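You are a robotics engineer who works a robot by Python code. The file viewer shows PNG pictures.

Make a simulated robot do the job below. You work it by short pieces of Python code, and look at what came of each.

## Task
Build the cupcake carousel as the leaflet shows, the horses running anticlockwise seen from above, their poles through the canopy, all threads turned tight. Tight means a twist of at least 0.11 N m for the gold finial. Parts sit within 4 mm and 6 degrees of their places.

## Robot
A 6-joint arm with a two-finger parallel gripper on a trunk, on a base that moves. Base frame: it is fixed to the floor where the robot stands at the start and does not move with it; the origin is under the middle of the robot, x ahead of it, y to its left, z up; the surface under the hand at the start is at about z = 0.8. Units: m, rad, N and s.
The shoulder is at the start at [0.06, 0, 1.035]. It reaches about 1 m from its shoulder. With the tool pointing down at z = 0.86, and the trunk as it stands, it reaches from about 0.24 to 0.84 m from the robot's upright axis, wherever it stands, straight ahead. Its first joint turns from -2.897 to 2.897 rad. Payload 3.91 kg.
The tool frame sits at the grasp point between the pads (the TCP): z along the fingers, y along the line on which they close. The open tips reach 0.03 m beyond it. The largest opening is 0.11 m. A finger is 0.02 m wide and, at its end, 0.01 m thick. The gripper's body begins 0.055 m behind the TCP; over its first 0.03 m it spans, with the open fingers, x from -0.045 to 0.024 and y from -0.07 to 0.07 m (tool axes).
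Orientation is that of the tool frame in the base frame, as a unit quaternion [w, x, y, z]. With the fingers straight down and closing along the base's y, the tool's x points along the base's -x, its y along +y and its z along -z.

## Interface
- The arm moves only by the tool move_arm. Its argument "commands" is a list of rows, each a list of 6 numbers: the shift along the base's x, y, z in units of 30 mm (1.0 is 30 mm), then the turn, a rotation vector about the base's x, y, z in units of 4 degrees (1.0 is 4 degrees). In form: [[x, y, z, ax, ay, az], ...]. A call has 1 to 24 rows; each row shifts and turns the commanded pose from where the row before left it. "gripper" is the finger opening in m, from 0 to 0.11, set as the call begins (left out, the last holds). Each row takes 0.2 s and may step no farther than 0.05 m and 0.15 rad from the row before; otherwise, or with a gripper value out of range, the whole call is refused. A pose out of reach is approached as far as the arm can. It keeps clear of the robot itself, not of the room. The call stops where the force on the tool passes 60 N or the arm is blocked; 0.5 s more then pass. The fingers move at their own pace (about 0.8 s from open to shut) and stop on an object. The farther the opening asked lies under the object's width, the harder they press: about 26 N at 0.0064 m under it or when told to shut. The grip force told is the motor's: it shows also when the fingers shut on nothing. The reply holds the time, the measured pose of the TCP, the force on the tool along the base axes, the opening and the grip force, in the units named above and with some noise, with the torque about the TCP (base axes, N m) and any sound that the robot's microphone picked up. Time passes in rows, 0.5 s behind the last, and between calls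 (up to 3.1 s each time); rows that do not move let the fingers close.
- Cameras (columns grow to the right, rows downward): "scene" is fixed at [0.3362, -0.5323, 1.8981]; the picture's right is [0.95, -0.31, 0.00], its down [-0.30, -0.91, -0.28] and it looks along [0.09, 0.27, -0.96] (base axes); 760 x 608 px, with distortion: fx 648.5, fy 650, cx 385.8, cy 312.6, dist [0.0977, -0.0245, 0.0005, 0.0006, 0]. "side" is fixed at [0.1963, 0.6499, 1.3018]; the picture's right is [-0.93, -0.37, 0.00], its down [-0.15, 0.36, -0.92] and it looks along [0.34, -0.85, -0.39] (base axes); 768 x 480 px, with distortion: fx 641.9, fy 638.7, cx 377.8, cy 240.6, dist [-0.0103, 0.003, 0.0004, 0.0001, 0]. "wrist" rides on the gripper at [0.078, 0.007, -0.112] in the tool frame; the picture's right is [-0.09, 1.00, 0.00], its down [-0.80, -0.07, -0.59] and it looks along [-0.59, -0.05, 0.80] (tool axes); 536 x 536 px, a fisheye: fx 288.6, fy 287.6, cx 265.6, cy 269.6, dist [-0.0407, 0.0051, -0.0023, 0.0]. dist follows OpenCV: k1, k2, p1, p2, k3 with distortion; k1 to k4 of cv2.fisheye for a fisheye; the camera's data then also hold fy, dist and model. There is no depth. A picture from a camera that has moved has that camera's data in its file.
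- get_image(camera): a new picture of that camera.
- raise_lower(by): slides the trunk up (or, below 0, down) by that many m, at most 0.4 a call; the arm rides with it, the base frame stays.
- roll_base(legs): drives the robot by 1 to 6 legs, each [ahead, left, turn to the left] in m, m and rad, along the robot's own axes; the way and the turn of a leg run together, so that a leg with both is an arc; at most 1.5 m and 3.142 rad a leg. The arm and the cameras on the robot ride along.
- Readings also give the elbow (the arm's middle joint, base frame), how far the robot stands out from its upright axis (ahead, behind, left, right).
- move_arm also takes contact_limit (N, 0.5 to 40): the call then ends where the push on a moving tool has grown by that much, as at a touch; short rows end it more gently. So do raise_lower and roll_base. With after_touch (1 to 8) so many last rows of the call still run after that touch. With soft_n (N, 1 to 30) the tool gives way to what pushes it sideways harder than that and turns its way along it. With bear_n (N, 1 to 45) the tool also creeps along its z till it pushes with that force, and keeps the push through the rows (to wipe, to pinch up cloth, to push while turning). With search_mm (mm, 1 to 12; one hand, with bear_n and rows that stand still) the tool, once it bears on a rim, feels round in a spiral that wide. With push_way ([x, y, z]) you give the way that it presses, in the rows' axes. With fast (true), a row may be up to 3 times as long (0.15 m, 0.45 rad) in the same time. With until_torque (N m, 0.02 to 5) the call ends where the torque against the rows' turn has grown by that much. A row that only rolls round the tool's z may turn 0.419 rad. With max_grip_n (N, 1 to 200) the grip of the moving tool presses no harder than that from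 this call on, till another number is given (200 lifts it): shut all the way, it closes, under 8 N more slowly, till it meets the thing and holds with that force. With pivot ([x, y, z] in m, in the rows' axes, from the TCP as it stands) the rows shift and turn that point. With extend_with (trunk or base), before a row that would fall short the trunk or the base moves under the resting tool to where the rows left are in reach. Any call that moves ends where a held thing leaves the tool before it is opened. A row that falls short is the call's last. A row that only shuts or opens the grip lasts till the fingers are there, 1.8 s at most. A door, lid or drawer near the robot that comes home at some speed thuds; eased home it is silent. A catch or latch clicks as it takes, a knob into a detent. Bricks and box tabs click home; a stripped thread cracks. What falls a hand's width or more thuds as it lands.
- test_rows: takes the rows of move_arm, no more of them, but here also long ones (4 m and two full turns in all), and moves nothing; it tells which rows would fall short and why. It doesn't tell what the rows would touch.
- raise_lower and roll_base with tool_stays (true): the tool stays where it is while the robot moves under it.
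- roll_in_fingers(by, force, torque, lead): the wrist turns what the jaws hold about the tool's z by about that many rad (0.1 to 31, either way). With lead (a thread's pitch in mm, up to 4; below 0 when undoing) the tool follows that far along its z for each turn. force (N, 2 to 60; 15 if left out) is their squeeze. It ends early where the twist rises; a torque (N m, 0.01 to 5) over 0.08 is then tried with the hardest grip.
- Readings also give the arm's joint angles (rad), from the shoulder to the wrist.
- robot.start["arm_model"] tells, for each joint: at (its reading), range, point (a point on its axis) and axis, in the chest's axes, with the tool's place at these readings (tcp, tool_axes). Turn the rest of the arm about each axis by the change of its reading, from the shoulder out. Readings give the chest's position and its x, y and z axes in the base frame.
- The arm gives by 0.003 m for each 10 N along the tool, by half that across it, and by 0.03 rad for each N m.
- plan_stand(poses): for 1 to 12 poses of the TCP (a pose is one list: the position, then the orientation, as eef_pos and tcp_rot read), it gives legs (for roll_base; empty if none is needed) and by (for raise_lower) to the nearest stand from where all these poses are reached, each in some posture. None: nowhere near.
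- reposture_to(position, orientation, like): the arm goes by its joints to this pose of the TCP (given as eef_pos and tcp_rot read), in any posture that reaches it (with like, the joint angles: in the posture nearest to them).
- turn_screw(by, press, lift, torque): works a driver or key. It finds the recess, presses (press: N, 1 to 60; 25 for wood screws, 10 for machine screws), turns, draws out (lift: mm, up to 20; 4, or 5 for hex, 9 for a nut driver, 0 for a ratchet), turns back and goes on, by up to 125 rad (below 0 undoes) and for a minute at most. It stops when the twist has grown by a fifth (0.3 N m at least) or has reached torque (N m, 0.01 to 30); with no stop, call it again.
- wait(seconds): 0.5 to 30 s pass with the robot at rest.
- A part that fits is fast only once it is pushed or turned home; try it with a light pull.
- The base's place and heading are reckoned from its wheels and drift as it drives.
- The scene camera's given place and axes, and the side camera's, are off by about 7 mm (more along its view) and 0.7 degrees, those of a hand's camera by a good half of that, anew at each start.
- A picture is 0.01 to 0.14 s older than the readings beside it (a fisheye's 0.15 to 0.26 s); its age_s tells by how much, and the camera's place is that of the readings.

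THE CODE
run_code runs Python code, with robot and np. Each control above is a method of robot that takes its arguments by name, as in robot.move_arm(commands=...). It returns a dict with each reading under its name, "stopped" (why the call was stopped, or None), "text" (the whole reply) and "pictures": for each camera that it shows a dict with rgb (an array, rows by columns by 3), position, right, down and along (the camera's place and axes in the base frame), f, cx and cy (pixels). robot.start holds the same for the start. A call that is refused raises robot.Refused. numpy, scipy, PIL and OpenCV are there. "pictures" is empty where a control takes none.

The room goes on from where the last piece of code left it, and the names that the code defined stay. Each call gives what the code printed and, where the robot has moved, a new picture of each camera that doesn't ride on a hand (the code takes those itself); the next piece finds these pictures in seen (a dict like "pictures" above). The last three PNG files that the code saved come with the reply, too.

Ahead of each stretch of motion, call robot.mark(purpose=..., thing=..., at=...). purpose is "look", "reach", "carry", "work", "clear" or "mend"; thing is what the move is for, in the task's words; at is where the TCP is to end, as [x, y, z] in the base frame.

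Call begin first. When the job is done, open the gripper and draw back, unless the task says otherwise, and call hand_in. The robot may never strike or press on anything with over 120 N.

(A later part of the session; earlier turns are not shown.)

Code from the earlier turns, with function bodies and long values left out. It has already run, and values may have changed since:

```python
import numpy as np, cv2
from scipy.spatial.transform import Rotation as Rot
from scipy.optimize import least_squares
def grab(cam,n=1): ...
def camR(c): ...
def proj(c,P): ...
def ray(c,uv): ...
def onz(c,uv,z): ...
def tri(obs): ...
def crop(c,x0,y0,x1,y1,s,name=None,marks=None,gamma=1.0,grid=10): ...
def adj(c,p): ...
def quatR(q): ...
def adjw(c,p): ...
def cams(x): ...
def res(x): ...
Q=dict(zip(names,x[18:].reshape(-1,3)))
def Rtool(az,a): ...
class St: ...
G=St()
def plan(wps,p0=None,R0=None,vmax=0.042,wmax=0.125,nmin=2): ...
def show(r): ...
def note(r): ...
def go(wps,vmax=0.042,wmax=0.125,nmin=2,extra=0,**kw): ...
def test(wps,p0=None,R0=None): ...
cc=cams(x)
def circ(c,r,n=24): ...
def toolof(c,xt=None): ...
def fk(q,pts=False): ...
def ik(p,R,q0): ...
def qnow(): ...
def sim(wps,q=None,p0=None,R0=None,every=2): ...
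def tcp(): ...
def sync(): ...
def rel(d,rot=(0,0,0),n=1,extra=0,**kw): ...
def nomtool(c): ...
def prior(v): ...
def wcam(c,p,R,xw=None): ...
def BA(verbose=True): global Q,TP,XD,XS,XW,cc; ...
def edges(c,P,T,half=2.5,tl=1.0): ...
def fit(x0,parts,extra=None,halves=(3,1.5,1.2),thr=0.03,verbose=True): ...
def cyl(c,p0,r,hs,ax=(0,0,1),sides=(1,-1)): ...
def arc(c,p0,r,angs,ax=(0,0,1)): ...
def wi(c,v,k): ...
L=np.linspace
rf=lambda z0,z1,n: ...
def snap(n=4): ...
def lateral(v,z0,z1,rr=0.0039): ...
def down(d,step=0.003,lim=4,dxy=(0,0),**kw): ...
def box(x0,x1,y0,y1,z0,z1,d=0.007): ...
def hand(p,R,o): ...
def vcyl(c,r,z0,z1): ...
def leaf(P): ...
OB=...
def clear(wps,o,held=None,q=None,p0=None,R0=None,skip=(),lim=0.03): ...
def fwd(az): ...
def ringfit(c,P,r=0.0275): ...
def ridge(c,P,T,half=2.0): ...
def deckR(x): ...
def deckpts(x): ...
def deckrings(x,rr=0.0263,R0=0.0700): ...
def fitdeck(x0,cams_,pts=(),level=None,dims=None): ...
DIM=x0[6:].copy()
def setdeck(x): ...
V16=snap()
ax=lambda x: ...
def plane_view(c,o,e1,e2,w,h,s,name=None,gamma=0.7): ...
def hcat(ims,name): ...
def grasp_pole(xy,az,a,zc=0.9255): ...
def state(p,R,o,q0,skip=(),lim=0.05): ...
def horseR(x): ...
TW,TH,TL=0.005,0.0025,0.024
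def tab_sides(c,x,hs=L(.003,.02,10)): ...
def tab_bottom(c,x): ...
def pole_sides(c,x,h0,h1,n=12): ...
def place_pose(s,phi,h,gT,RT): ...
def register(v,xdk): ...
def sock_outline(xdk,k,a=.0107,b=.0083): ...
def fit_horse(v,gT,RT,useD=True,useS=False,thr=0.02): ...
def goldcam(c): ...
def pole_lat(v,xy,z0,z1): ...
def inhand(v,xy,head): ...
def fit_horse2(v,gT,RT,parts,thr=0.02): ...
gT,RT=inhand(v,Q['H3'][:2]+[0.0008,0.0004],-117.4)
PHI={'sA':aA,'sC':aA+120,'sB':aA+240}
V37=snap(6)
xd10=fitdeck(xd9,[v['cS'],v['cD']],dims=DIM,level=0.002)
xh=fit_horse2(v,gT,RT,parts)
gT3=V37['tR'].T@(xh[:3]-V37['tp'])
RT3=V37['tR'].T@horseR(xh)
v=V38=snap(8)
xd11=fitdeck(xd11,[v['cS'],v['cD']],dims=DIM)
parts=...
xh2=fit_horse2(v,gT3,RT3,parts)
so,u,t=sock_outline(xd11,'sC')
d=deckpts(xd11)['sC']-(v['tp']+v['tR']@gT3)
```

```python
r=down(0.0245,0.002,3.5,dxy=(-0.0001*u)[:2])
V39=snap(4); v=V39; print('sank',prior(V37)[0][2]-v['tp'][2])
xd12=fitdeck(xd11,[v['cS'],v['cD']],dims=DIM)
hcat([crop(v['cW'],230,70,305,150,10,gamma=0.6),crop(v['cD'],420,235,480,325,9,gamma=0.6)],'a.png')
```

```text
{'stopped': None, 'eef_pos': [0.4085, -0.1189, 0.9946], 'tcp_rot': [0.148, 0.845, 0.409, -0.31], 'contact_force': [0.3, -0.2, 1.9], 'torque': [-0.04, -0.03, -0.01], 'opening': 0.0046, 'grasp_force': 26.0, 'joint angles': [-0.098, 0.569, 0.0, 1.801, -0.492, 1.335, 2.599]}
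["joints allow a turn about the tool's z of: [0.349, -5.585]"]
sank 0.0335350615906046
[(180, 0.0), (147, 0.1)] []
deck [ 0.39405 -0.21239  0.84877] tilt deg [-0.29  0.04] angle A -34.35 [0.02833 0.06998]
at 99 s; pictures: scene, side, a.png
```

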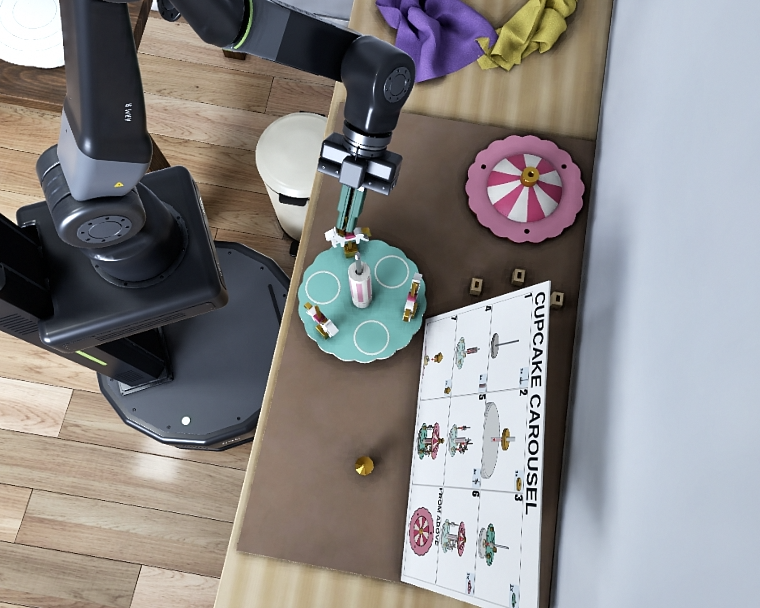

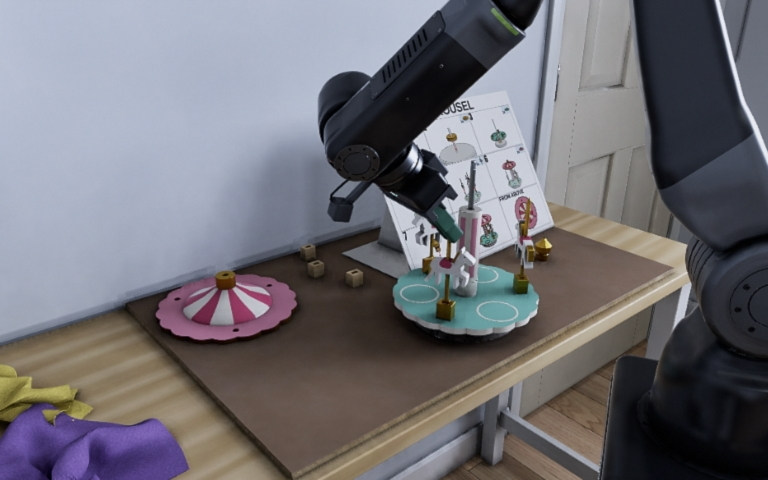

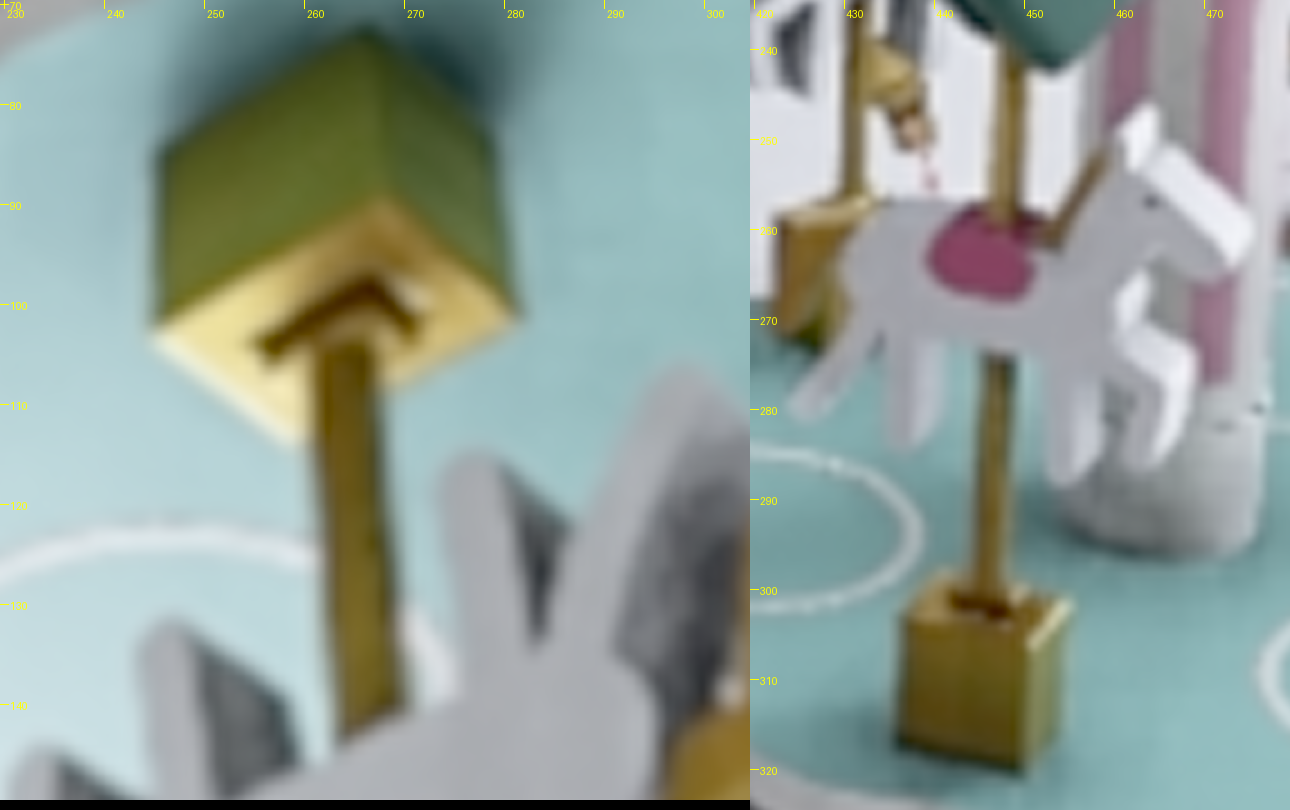

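```python
for k in('H3','H3b'): OB.pop(k)
SK=deckpts(xd12); OB['hC']=vcyl(SK['sC'],.003,.8,1.0); OB['hCb']=vcyl(SK['sC'],.035,.898,.961)
RK=Rtool(-48,0); pK=np.r_[Q['chub'][:2],0.8785]
wp=[(G.p-0.03*fwd(-129)+[0,0,0.035],G.R),([0.58,-0.075,1.02],Rtool(-92,22)),(pK+[-0.004,0,0.055],RK)]
q=clear(wp,0.048)
robot.mark(purpose='clear',thing='third horse',at=wp[0][0].tolist())
r=rel([0,0,0],gripper=0.048)
robot.mark(purpose='reach',thing='canopy',at=pK.tolist())
r=go(wp,vmax=0.038)
V40=snap(8); v=V40; print(v['tp']-G.p)
xd13=fitdeck(xd12,[v['cS'],v['cD']],dims=DIM)
crop(v['cW'],110,40,430,300,4.2,'a.png',gamma=0.7,marks=proj(v['cW'],[Q[k] for k in('c1','c2','c3','chub')]))
tips=[deckpts(xd13)[k]+[0,0,.126] for k in('sA','sB','sC')]
crop(v['cD'],400,150,550,330,6.5,'b.png',gamma=0.7,marks=proj(v['cD'],tips))
crop(v['cS'],290,200,435,365,7,'c.png',gamma=0.7,marks=proj(v['cS'],tips))
```

```text
rows 16 / 48 near: {'arm-wall': (18, 47), 'hand-hC': (19, 0), 'hand-hCb': (5, 0)}
 q min [-0.16  0.54  0.8  -0.49  1.14  0.8   0.  ] max [0.04 1.06 1.8  0.   1.46 2.6  0.  ] end [0.04 1.06 0.8  0.   1.28 0.8 ]
{'stopped': None, 'eef_pos': [0.4089, -0.1181, 0.9952], 'tcp_rot': [0.145, 0.848, 0.407, -0.306], 'contact_force': [0.3, 0.1, 0.3], 'torque': [-0.01, 0.0, -0.03], 'opening': 0.048, 'grasp_force': 0.1, 'joint angles': [-0.094, 0.569, 0.0, 1.801, -0.489, 1.328, 2.599]}
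['mean force: [0.13, 0.16, 0.33]', "joints allow a turn about the tool's z of: [0.349, -5.585]"]
{'stopped': None, 'eef_pos': [0.7366, -0.0924, 0.9308], 'tcp_rot': [0.0, 0.406, 0.914, 0.0], 'contact_force': [0.2, -0.8, -0.1], 'torque': [-0.01, 0.01, -0.01], 'opening': 0.048, 'grasp_force': 0.0, 'joint angles': [0.04, 1.052, 0.0, 0.817, 0.002, 1.272, 0.796]}
["joints allow a turn about the tool's z of: [2.094, -3.665]"]
err mm [-1.8 -0.  -2.7] deg [0.  0.  0.1]
[-0.00163398  0.00017856 -0.0016649 ]
[(179, 0.01), (146, 0.1)] []
deck [ 0.39406 -0.2124   0.84867] tilt deg [0.04 0.05] angle A -34.33 [0.02833 0.06998]
at 104 s; pictures: scene, side, a.png, b.png, c.png
```

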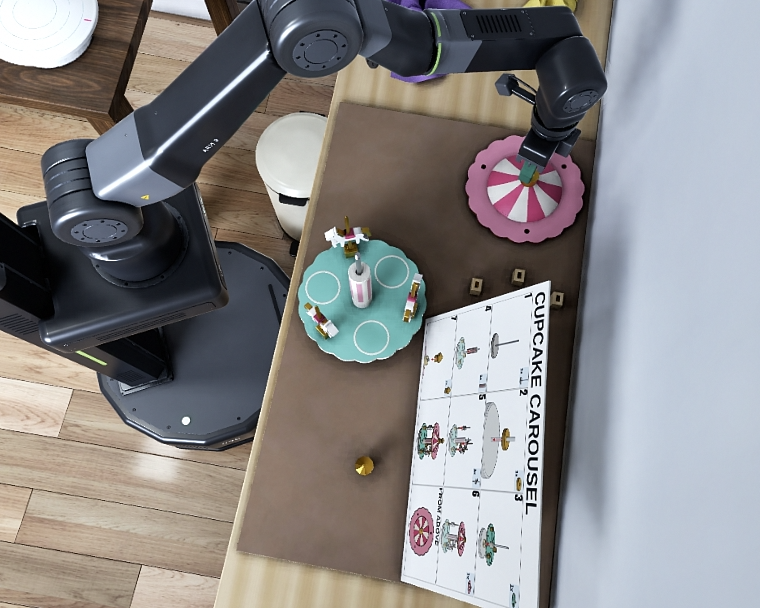

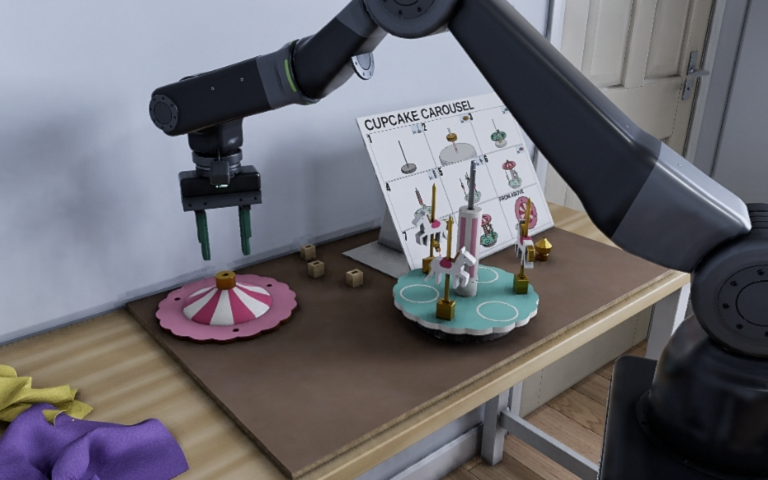

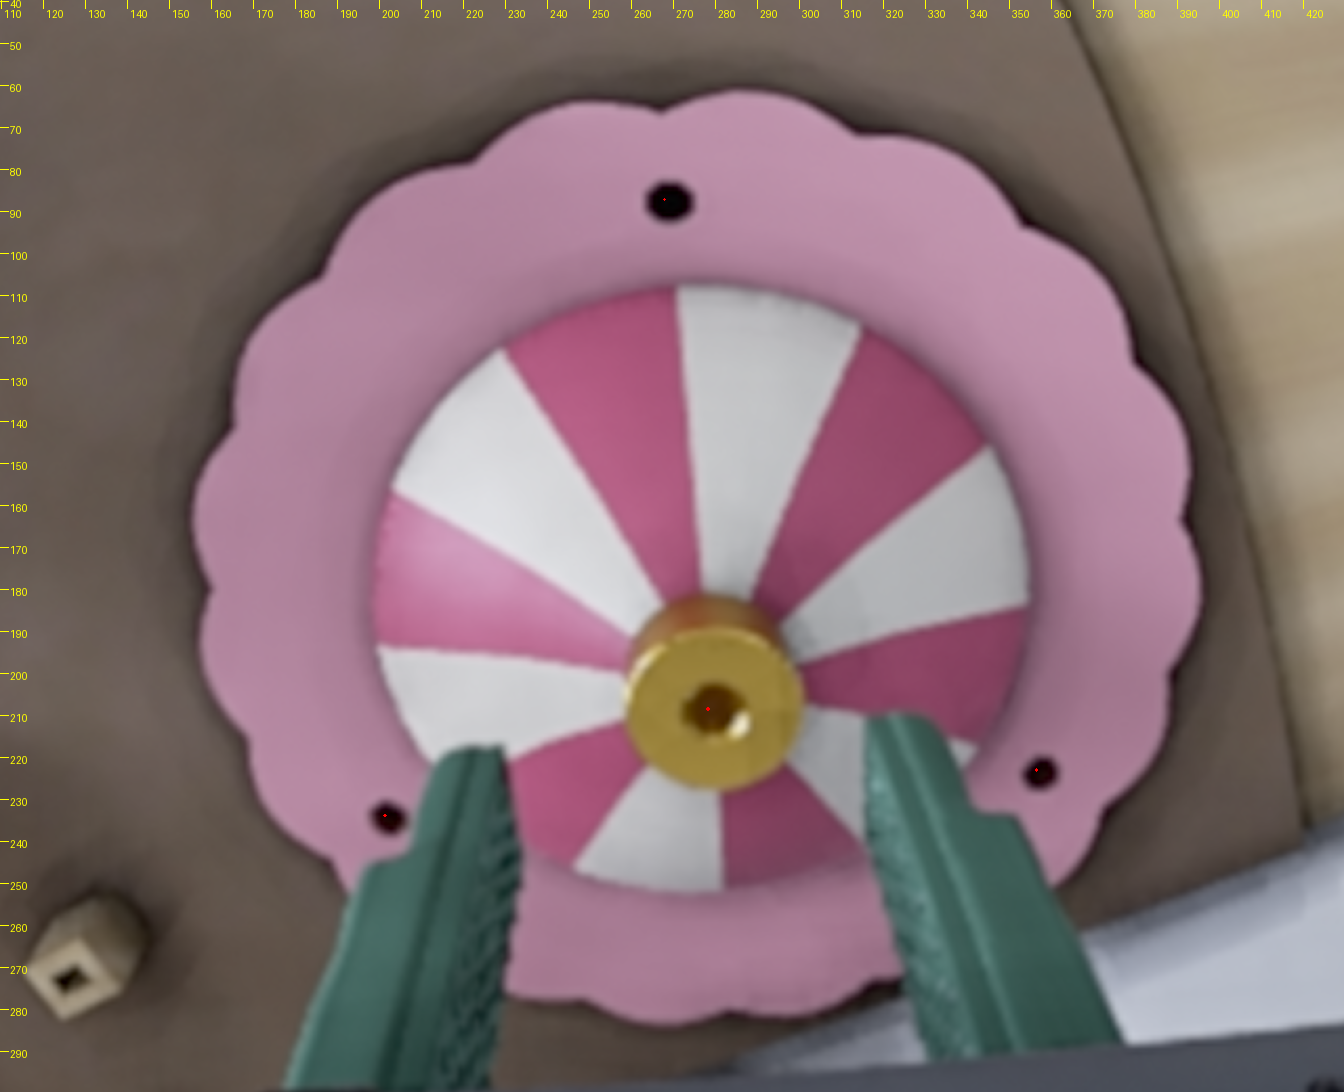

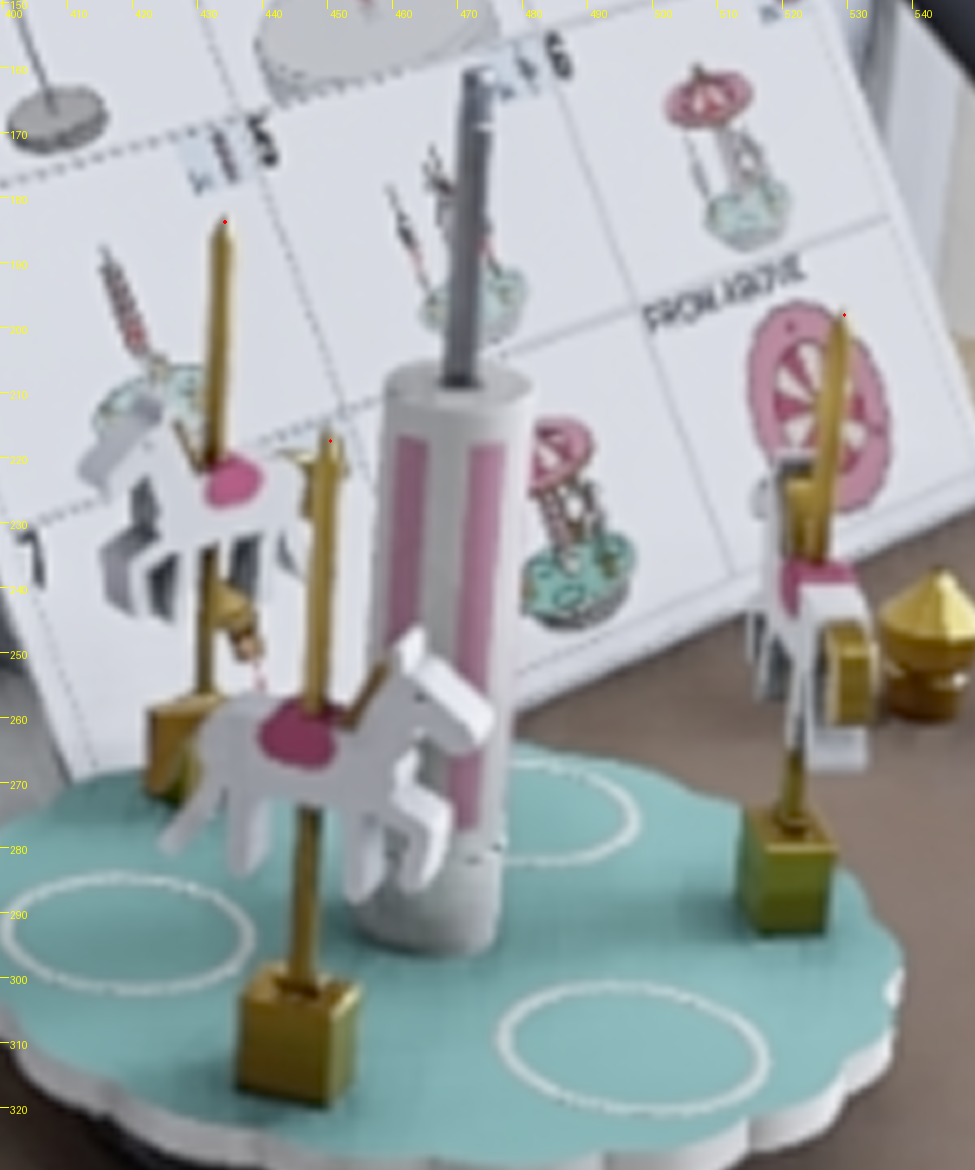

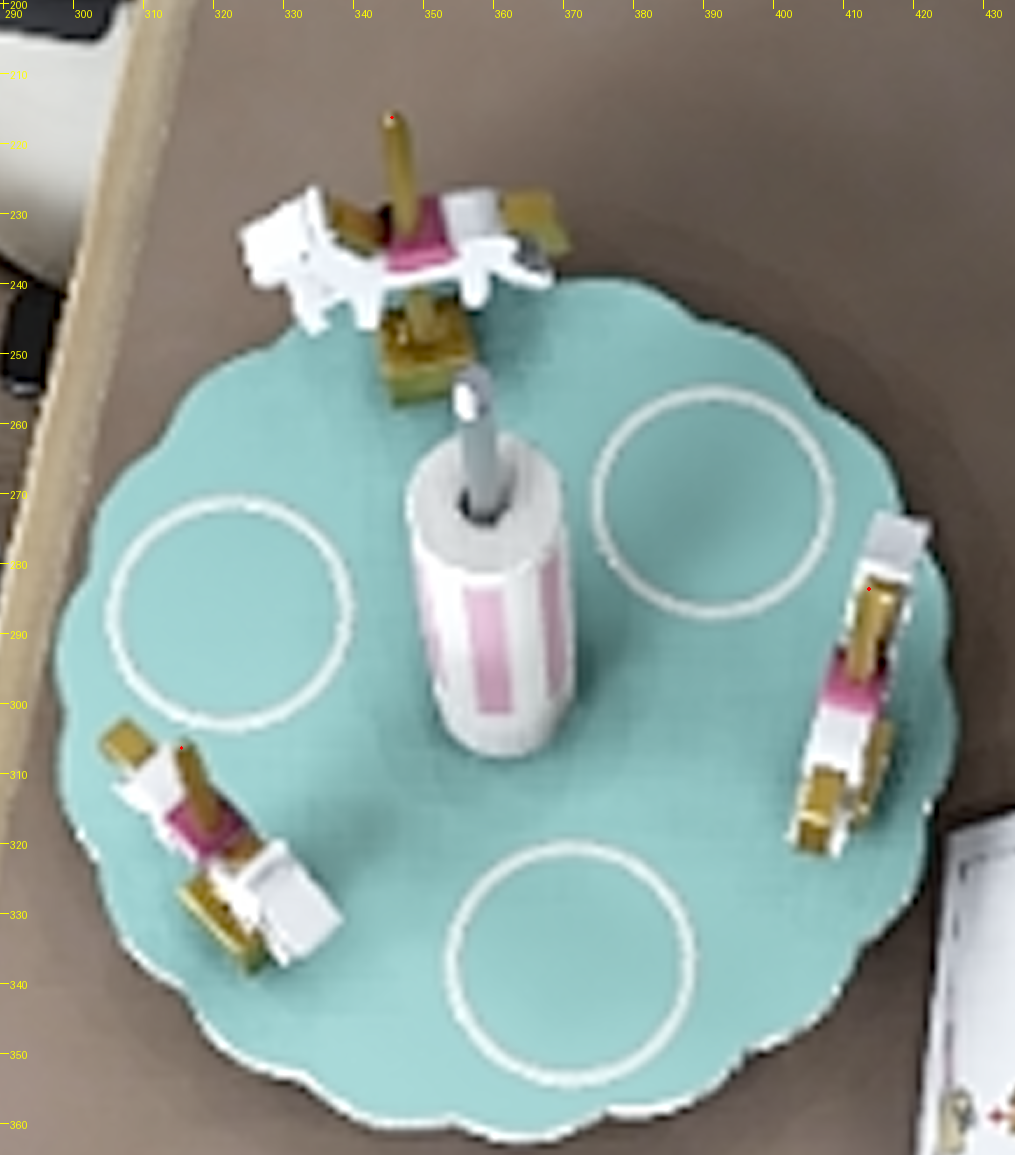

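```python
xr4=fit([.395,-.2112,.004],[(v['cD'],rf(0.992,1.04,30)),(v['cS'],rf(1.0,1.035,10))]); print('rod fixed cams',xr4.round(5))
xr5=fit([.395,-.2112,.004],[(wi(cc['D'],V16,'D'),rf(0.992,1.04,30)),(wi(cc['S'],V16,'S'),rf(1.0,1.035,10))]); print('rod before',xr5.round(5))
pK2=pK+0.001*RK[:,1]-np.array([-0.0013,0.0002,-0.001])
r=go([(pK2,RK)],vmax=0.02)
V41=snap(); v=V41
y=v['tR'][:,1]; hb=onz(v['cW'],(272,245),Q['chub'][2])
xk=fit([Q['chub'][0],Q['chub'][1],.014],[(goldcam(v['cW']),lambda x,c:arc(c,[x[0],x[1],Q['chub'][2]],x[2],L(100,260,20)))],halves=(4,2,1.2),extra=lambda x:[(x[2]-.0137)/0.0003]); print(xk, 'hub top in tool',v['tR'].T@(np.r_[xk[:2],Q['chub'][2]]-v['tp']))
crop(v['cW'],190,170,360,300,6,'a.png',gamma=0.7,marks=fit.ob[0])
crop(v['cD'],180,230,270,310,10,'b.png',gamma=0.7)
```

```text
n/median/rms [(55, 0.0, 0.41), (20, -0.01, 0.39)]
rod fixed cams [ 0.3946  -0.21136  0.00374]
n/median/rms [(55, 0.0, 0.4), (19, 0.02, 0.16)]
rod before [ 0.39474 -0.2123   0.00383]
{'stopped': None, 'eef_pos': [0.742, -0.0928, 0.8764], 'tcp_rot': [0.0, 0.406, 0.914, 0.0], 'contact_force': [0.3, 0.3, 0.0], 'torque': [0.0, -0.01, -0.01], 'opening': 0.048, 'grasp_force': 0.0, 'joint angles': [0.04, 1.131, 0.0, 0.819, 0.002, 1.19, 0.798]}
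["joints allow a turn about the tool's z of: [2.094, -3.665]"]
err mm [-2.4 -0.9 -3.1] deg [0.  0.  0.1]
n/median/rms [(20, 0.03, 0.55)]
[ 0.74249511 -0.09072305  0.01449172] hub top in tool [0.00096117 0.00077107 0.01018284]
at 106 s; pictures: scene, side, a.png, b.png
```

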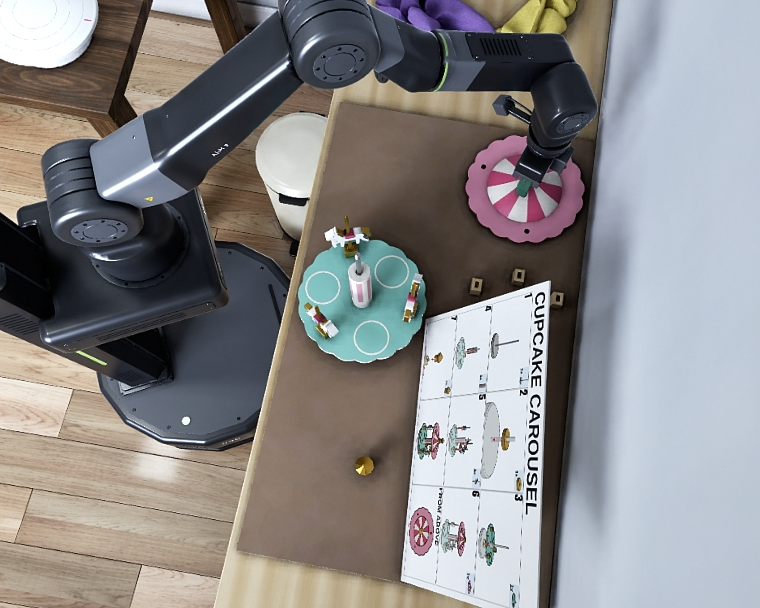

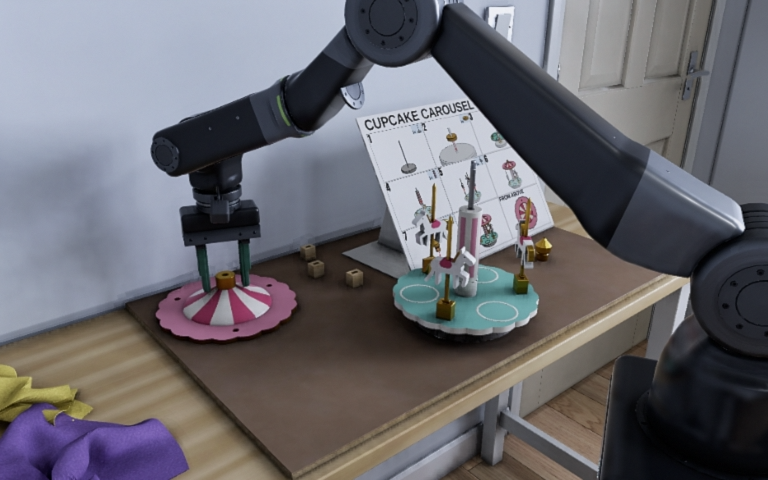

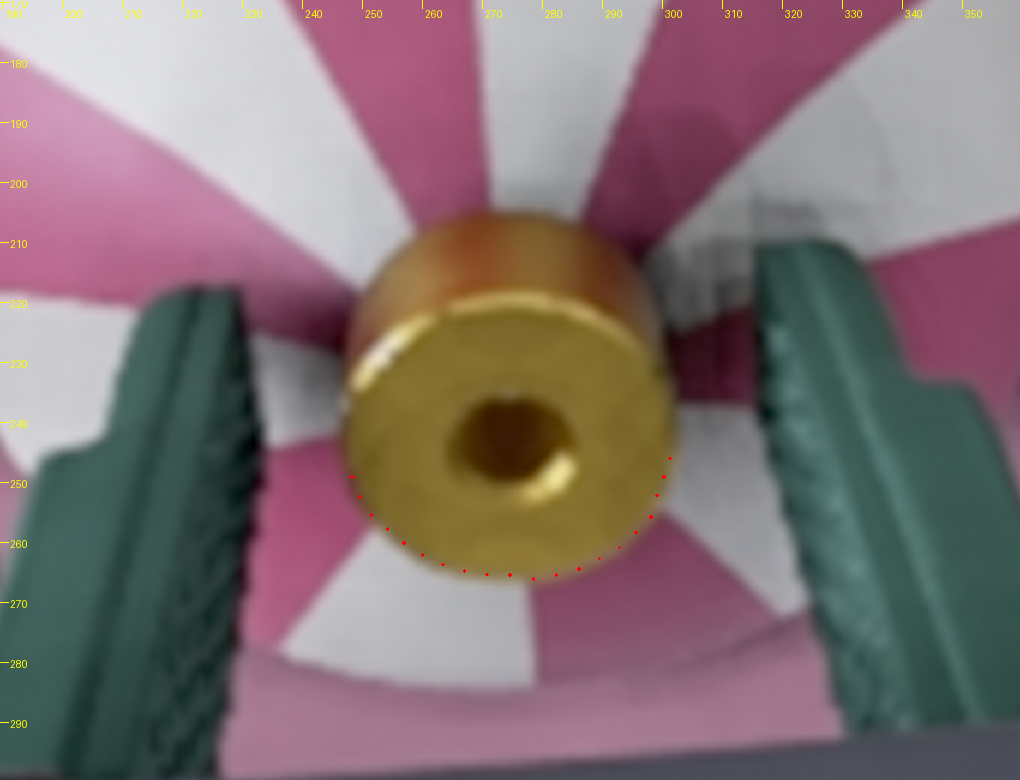

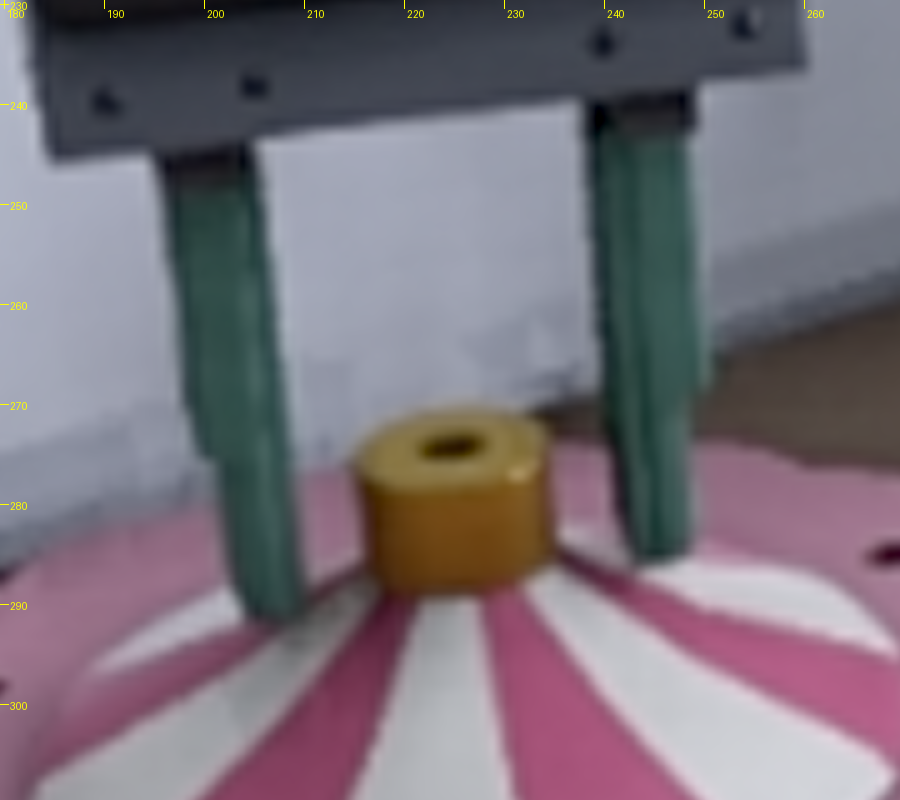

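```python
r=rel(0.0004*RK[:,1]+[0,0,0.0016],gripper=0.0,extra=3)
V42=snap(3); v=V42
def blob(c,uv,rad=5,thr=0.5):
    """centre of a dark spot"""
    u0,v0=int(round(uv[0])),int(round(uv[1])); a=c['rgb'][v0-rad:v0+rad+1,u0-rad:u0+rad+1].sum(2); bg=np.median(np.r_[a[0],a[-1],a[:,0],a[:,-1]])
    w=np.clip(bg-a-0.25*(bg-a.min()),0,None); yy,xx=np.mgrid[v0-rad:v0+rad+1,u0-rad:u0+rad+1]; return np.array([(w*xx).sum(),(w*yy).sum()])/w.sum()
def canpts(x,R0=0.085):
    R=deckR(x); return np.array([x[:3]+R@np.r_[R0*np.cos(a),R0*np.sin(a),0] for a in np.radians([0,120,240])]+[x[:3]+R@[0,0,0.051]])
xc0=np.r_[Q['chub'][:2],0.8154,0,0,np.radians(131.7)]
gK=v['tR'].T@(xc0[:3]-v['tp']); gK[1]=0; RKt=v['tR'].T@deckR(xc0); print(gK)
aC=np.degrees(xd13[5])+120
RK2=Rot.from_rotvec([0,0,np.radians(aC)]).as_matrix()@RKt.T
topK=np.array([0.3946,-0.2116,1.055+0.007+0.012])-RK2@gK-np.array([-0.0008,0.0006,-0.0003])
heldK=np.r_[circ([0,0,-0.007],.108,72),circ([0,0,-0.007],.085,60),circ([0,0,-0.007],.06,40),circ([0,0,-0.007],.03,20),[[0,0,-.007]]]@RKt.T+gK
wp=[(G.p+[-0.012,0.006,0.07],G.R),([0.65,-0.085,1.075],Rtool(-60,0)),([0.52,-0.145,1.148],Rtool(-80,0)),(topK+[0.025,0.012,0.008],Rtool(-92,0)),(topK,RK2)]
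q=clear(wp,0.028,held=heldK,skip=('canopy','dome','chub'))
a=V16['S']['rgb'][248:262,350:365].mean(2); b=V40['S']['rgb'][248:262,350:365].mean(2)
hcat([crop(V16['S'],348,246,366,266,30),crop(V40['S'],348,246,366,266,30)],'a.png')
```

```text
{'stopped': None, 'eef_pos': [0.7435, -0.0915, 0.8789], 'tcp_rot': [-0.001, 0.406, 0.914, 0.0], 'contact_force': [-0.7, -1.1, -0.3], 'torque': [0.07, -0.18, 0.03], 'opening': 0.029, 'grasp_force': 25.8, 'joint angles': [0.038, 1.131, 0.0, 0.813, 0.002, 1.199, 0.798]}
['mean force: [-1.11, 0.03, 0.53]', "joints allow a turn about the tool's z of: [2.094, -3.665]"]
[-0.00041563  0.          0.06413447]
rows 14 / 47 near: {'held-rod': (11, 46), 'held-wall': (4, 0), 'arm-wall': (13, 0), 'held-mat': (1, 0)}
 q min [0.03 0.23 0.8  0.   1.21 0.8  0.  ] max [0.4  1.13 1.54 0.   1.45 1.26 0.  ] end [0.4  0.23 1.54 0.   1.37 1.24]
at 107 s; pictures: scene, side, a.png
```

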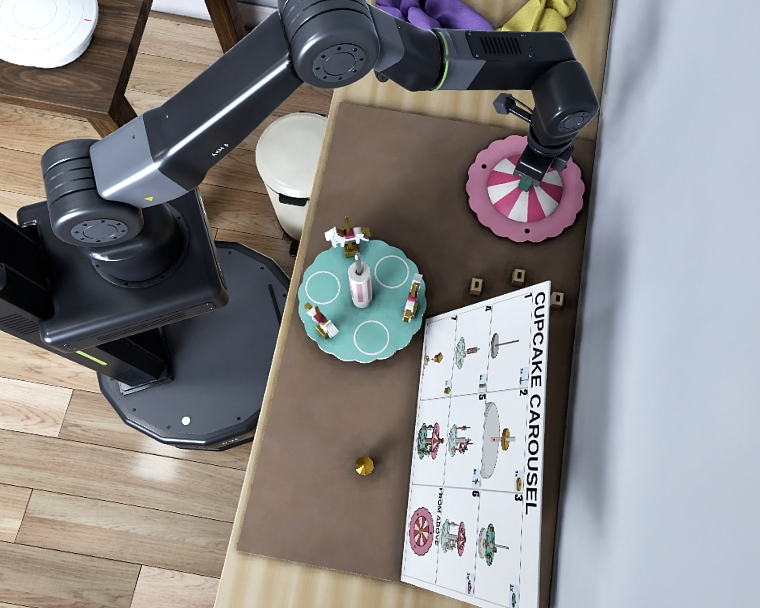

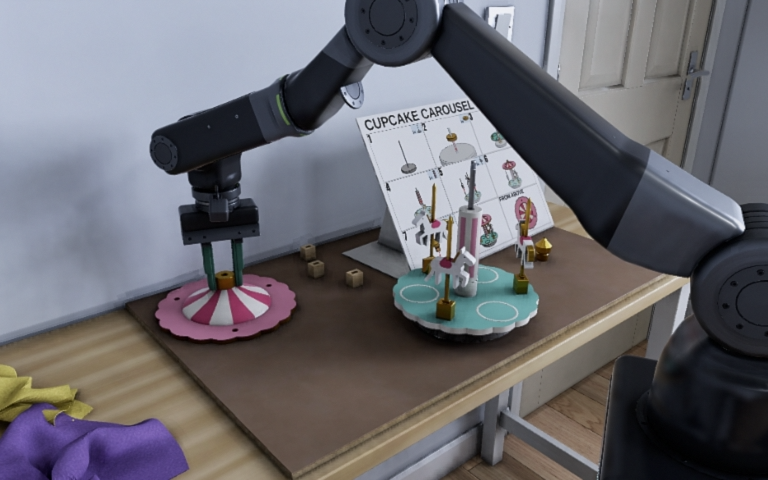

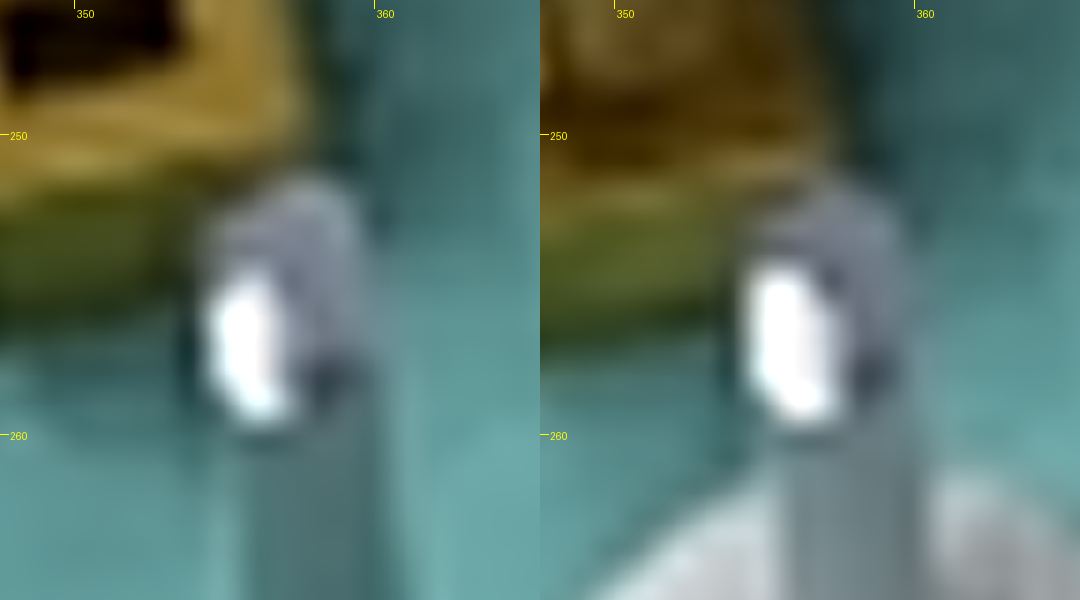

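```python
robot.mark(purpose='carry',thing='canopy',at=(topK-[0,0,0.084]).tolist())
r=go(wp,vmax=0.034,extra=2)
V43=snap(8); v=V43
xk=np.r_[v['tp']+v['tR']@gK,0,0,np.radians(aC)]; P=canpts(xk)
crop(v['cW'],110,40,430,310,4.2,'a.png',gamma=0.7,marks=proj(v['cW'],P))
crop(v['cD'],385,90,565,240,7,'b.png',gamma=0.7,marks=proj(v['cD'],P))
crop(v['cS'],265,150,450,335,6.5,'c.png',gamma=0.7,marks=proj(v['cS'],P))
```

```text
{'stopped': None, 'eef_pos': [0.3937, -0.2105, 1.1373], 'tcp_rot': [-0.003, 0.731, 0.683, 0.001], 'contact_force': [0.1, -0.7, -2.8], 'torque': [0.0, -0.01, 0.02], 'opening': 0.029, 'grasp_force': 25.9, 'joint angles': [0.401, 0.227, 0.0, 1.55, 0.003, 1.368, 1.237]}
['mean force: [-0.36, -0.42, -2.92]', "joints allow a turn about the tool's z of: [1.745, -4.189]"]
err mm [-1.8  1.5 -1.1] deg [0.13 0.12 0.09]
at 111 s; pictures: scene, side, a.png, b.png, c.png
```

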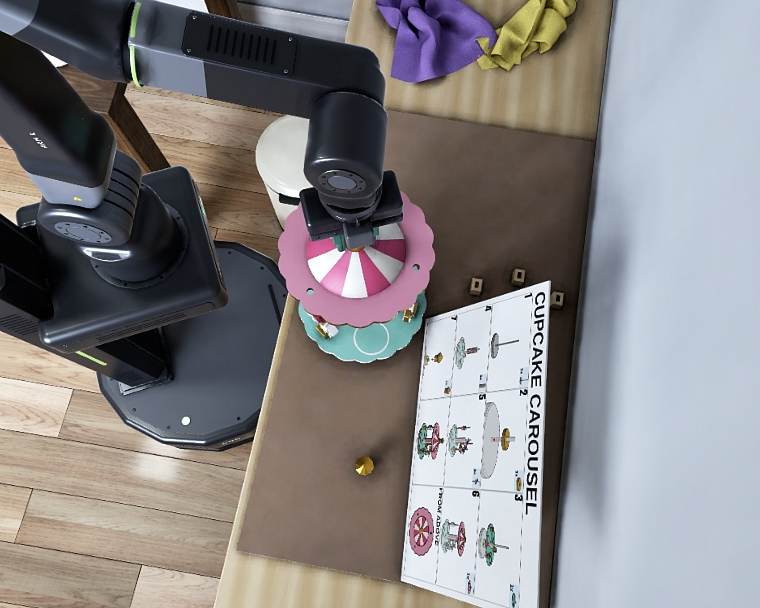

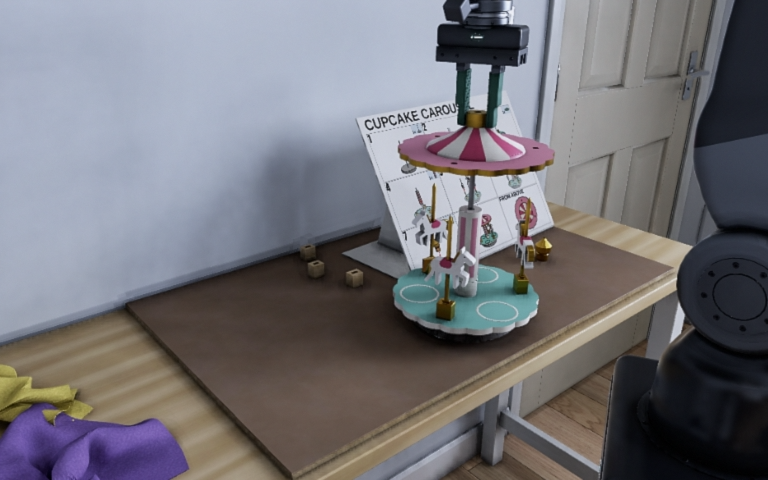

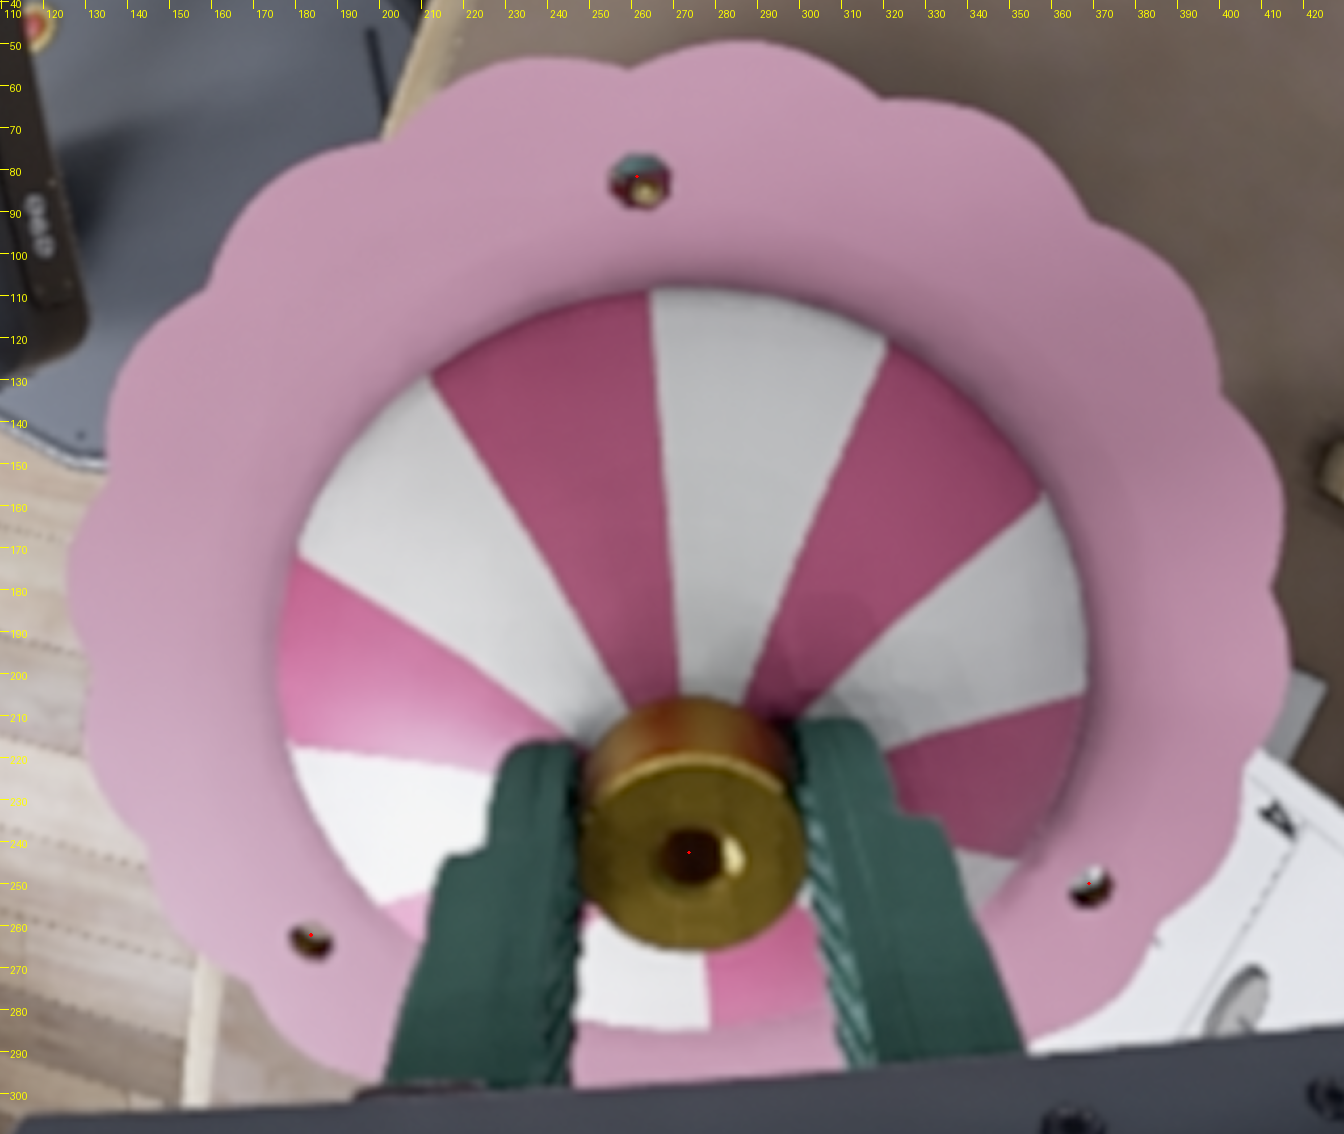

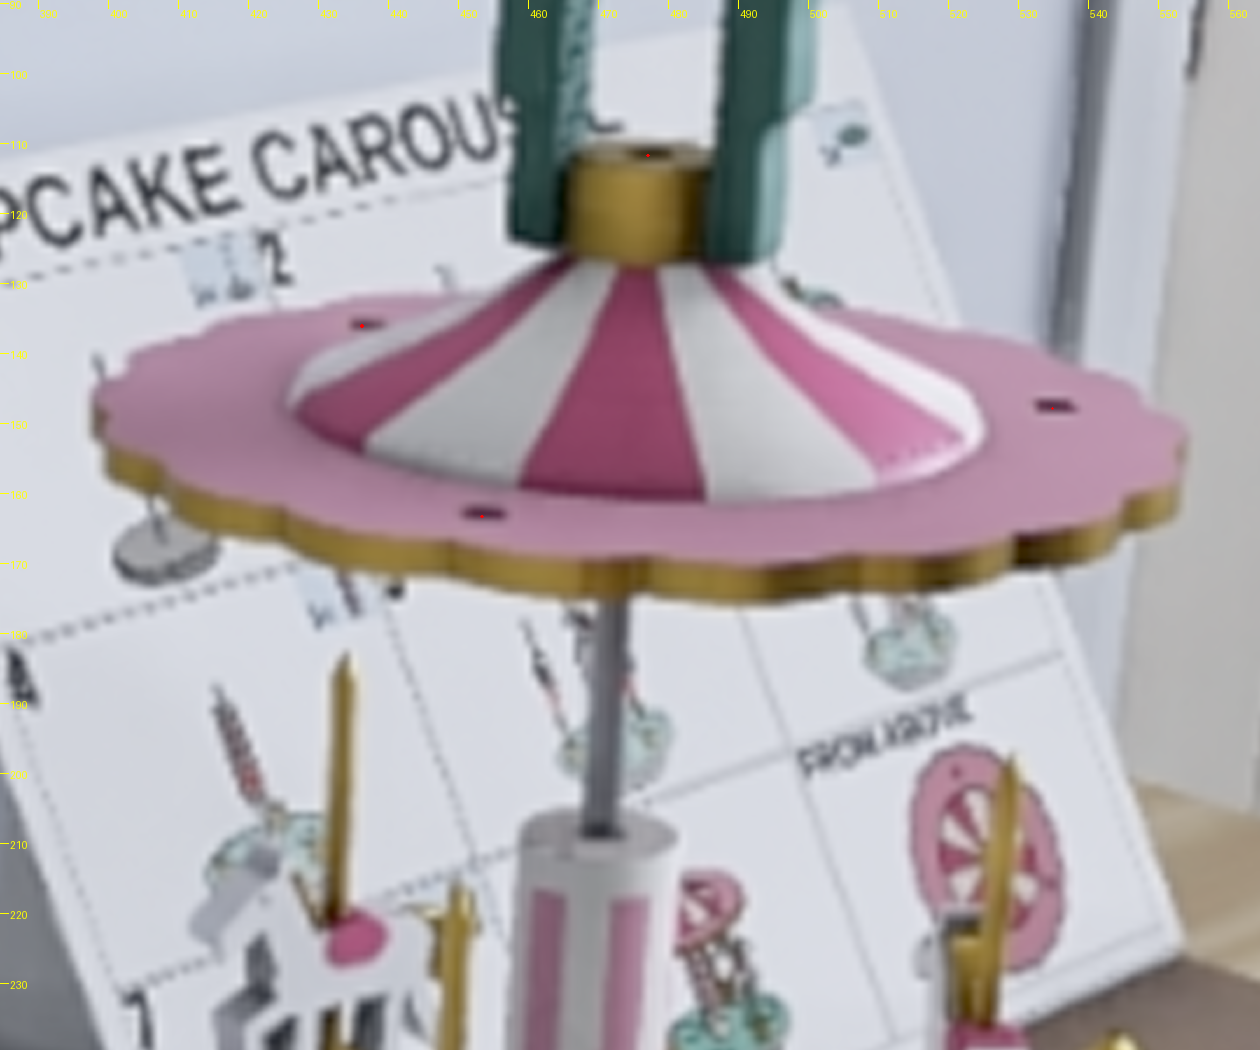

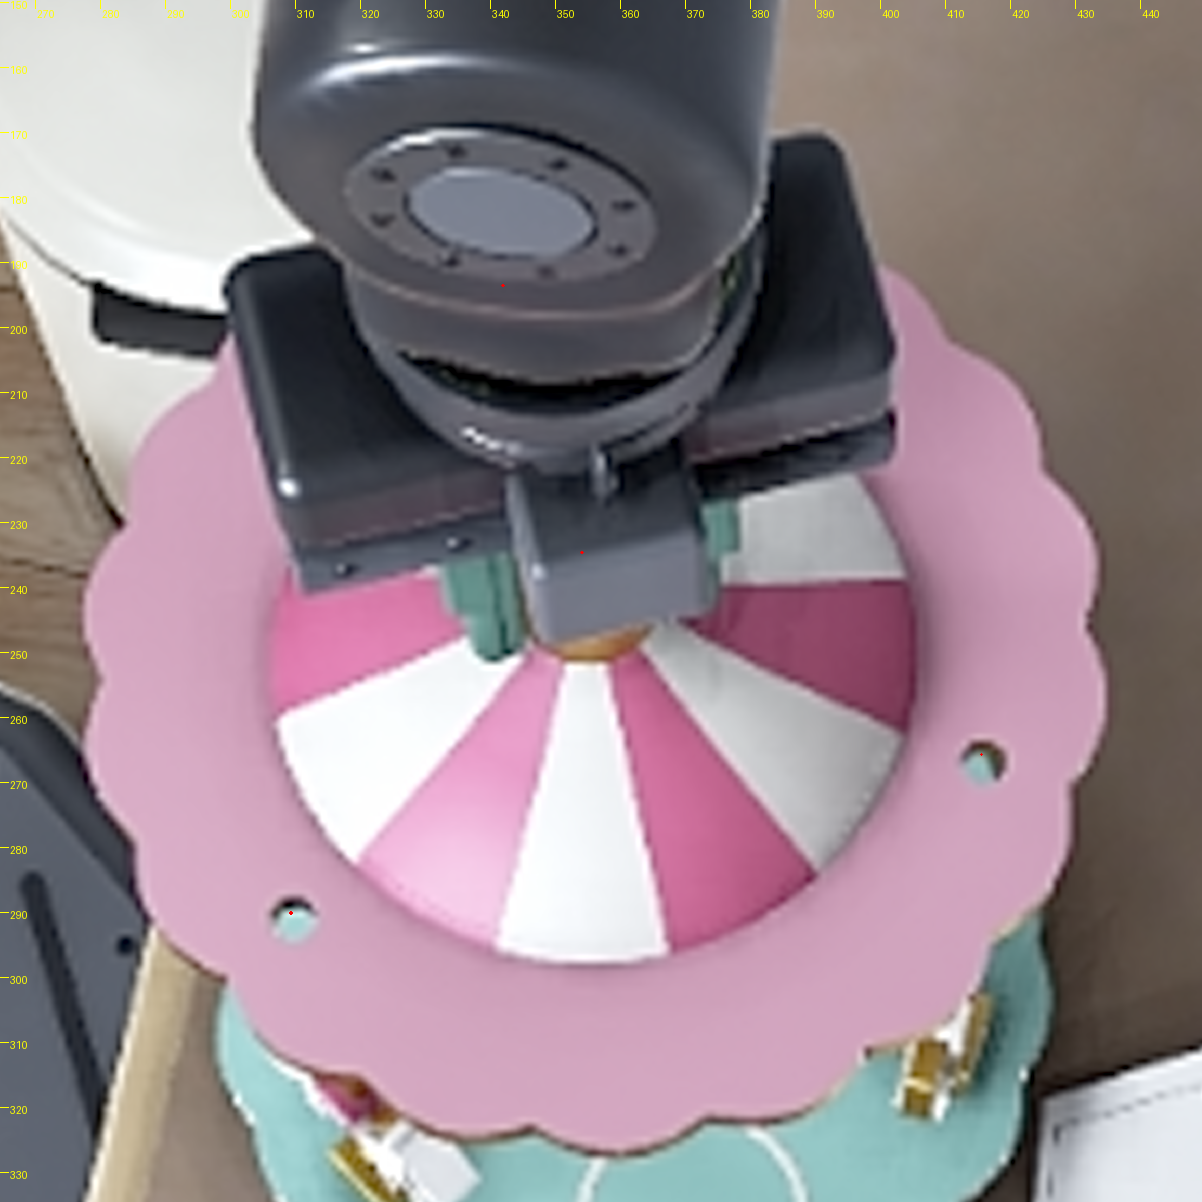

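```python
def pinkcam(c):
    d=dict(c); a=c['rgb']; g=np.clip((a[...,0]-a[...,1]+a[...,2]-a[...,1])*2.5,0,160); d['rgb']=np.repeat(g[...,None],3,2); return d
def fitcan(v,xk,hubD=True):
    P=canpts(xk); ob=[]
    for i in range(3): ob.append((v['cD'],i,blob(v['cD'],proj(v['cD'],P[i])[0],4)))
    if hubD: ob.append((v['cD'],3,np.array(hubD)))
    for i in (1,2): ob.append((v['cS'],i,blob(pinkcam(v['cS']),proj(v['cS'],P[i])[0],6)))
    s=least_squares(lambda x:np.concatenate([(proj(c,canpts(x)[i])[0]-uv)/0.2 for c,i,uv in ob]+[x[3:5]/0.01]),xk,x_scale=0.001)
    print([(i,uv.round(1),(proj(c,canpts(s.x)[i])[0]-uv).round(2)) for c,i,uv in ob]); print('canopy',s.x[:3].round(5),np.degrees(s.x[3:]).round(2)); return s.x
xk1=fitcan(v,xk,hubD=(477.0,111.2))
dome=lambda x,c:arc(c,x[:3],x[3],L(-100,100,40))
xo=fit(np.r_[xk1[:3],0.064],[(v['cS'],dome),(v['cD'],lambda x,c:arc(c,x[:3],x[3],L(-85,85,40)))]); print('dome foot',xo.round(5))
print('deck',xd13[:2],'rod (0.3947,-0.2116)', 'poles yaw',aC)
```

```text
[(0, array([453.4, 162.9]), array([ 0.07, -0.06])), (1, array([535.2, 147.5]), array([-0.01, -0.1 ])), (2, array([436.9, 135.9]), array([-0.13, -0.03])), (3, array([477. , 111.2]), array([0.24, 0.24])), (1, array([309.6, 291.2]), array([-0.06, -0.19])), (2, array([415.8, 267. ]), array([0.23, 0.08]))]
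canopy [ 0.39379 -0.21304  1.0735 ] [2.000e-02 1.500e-01 8.543e+01]
n/median/rms [(40, -0.03, 0.41), (30, -0.0, 0.25)]
dome foot [ 0.39387 -0.21261  1.07361  0.06791]
deck [ 0.39406379 -0.21239743] rod (0.3947,-0.2116) poles yaw 85.6661327116056
at 111 s; pictures: none, as the robot has not moved
```

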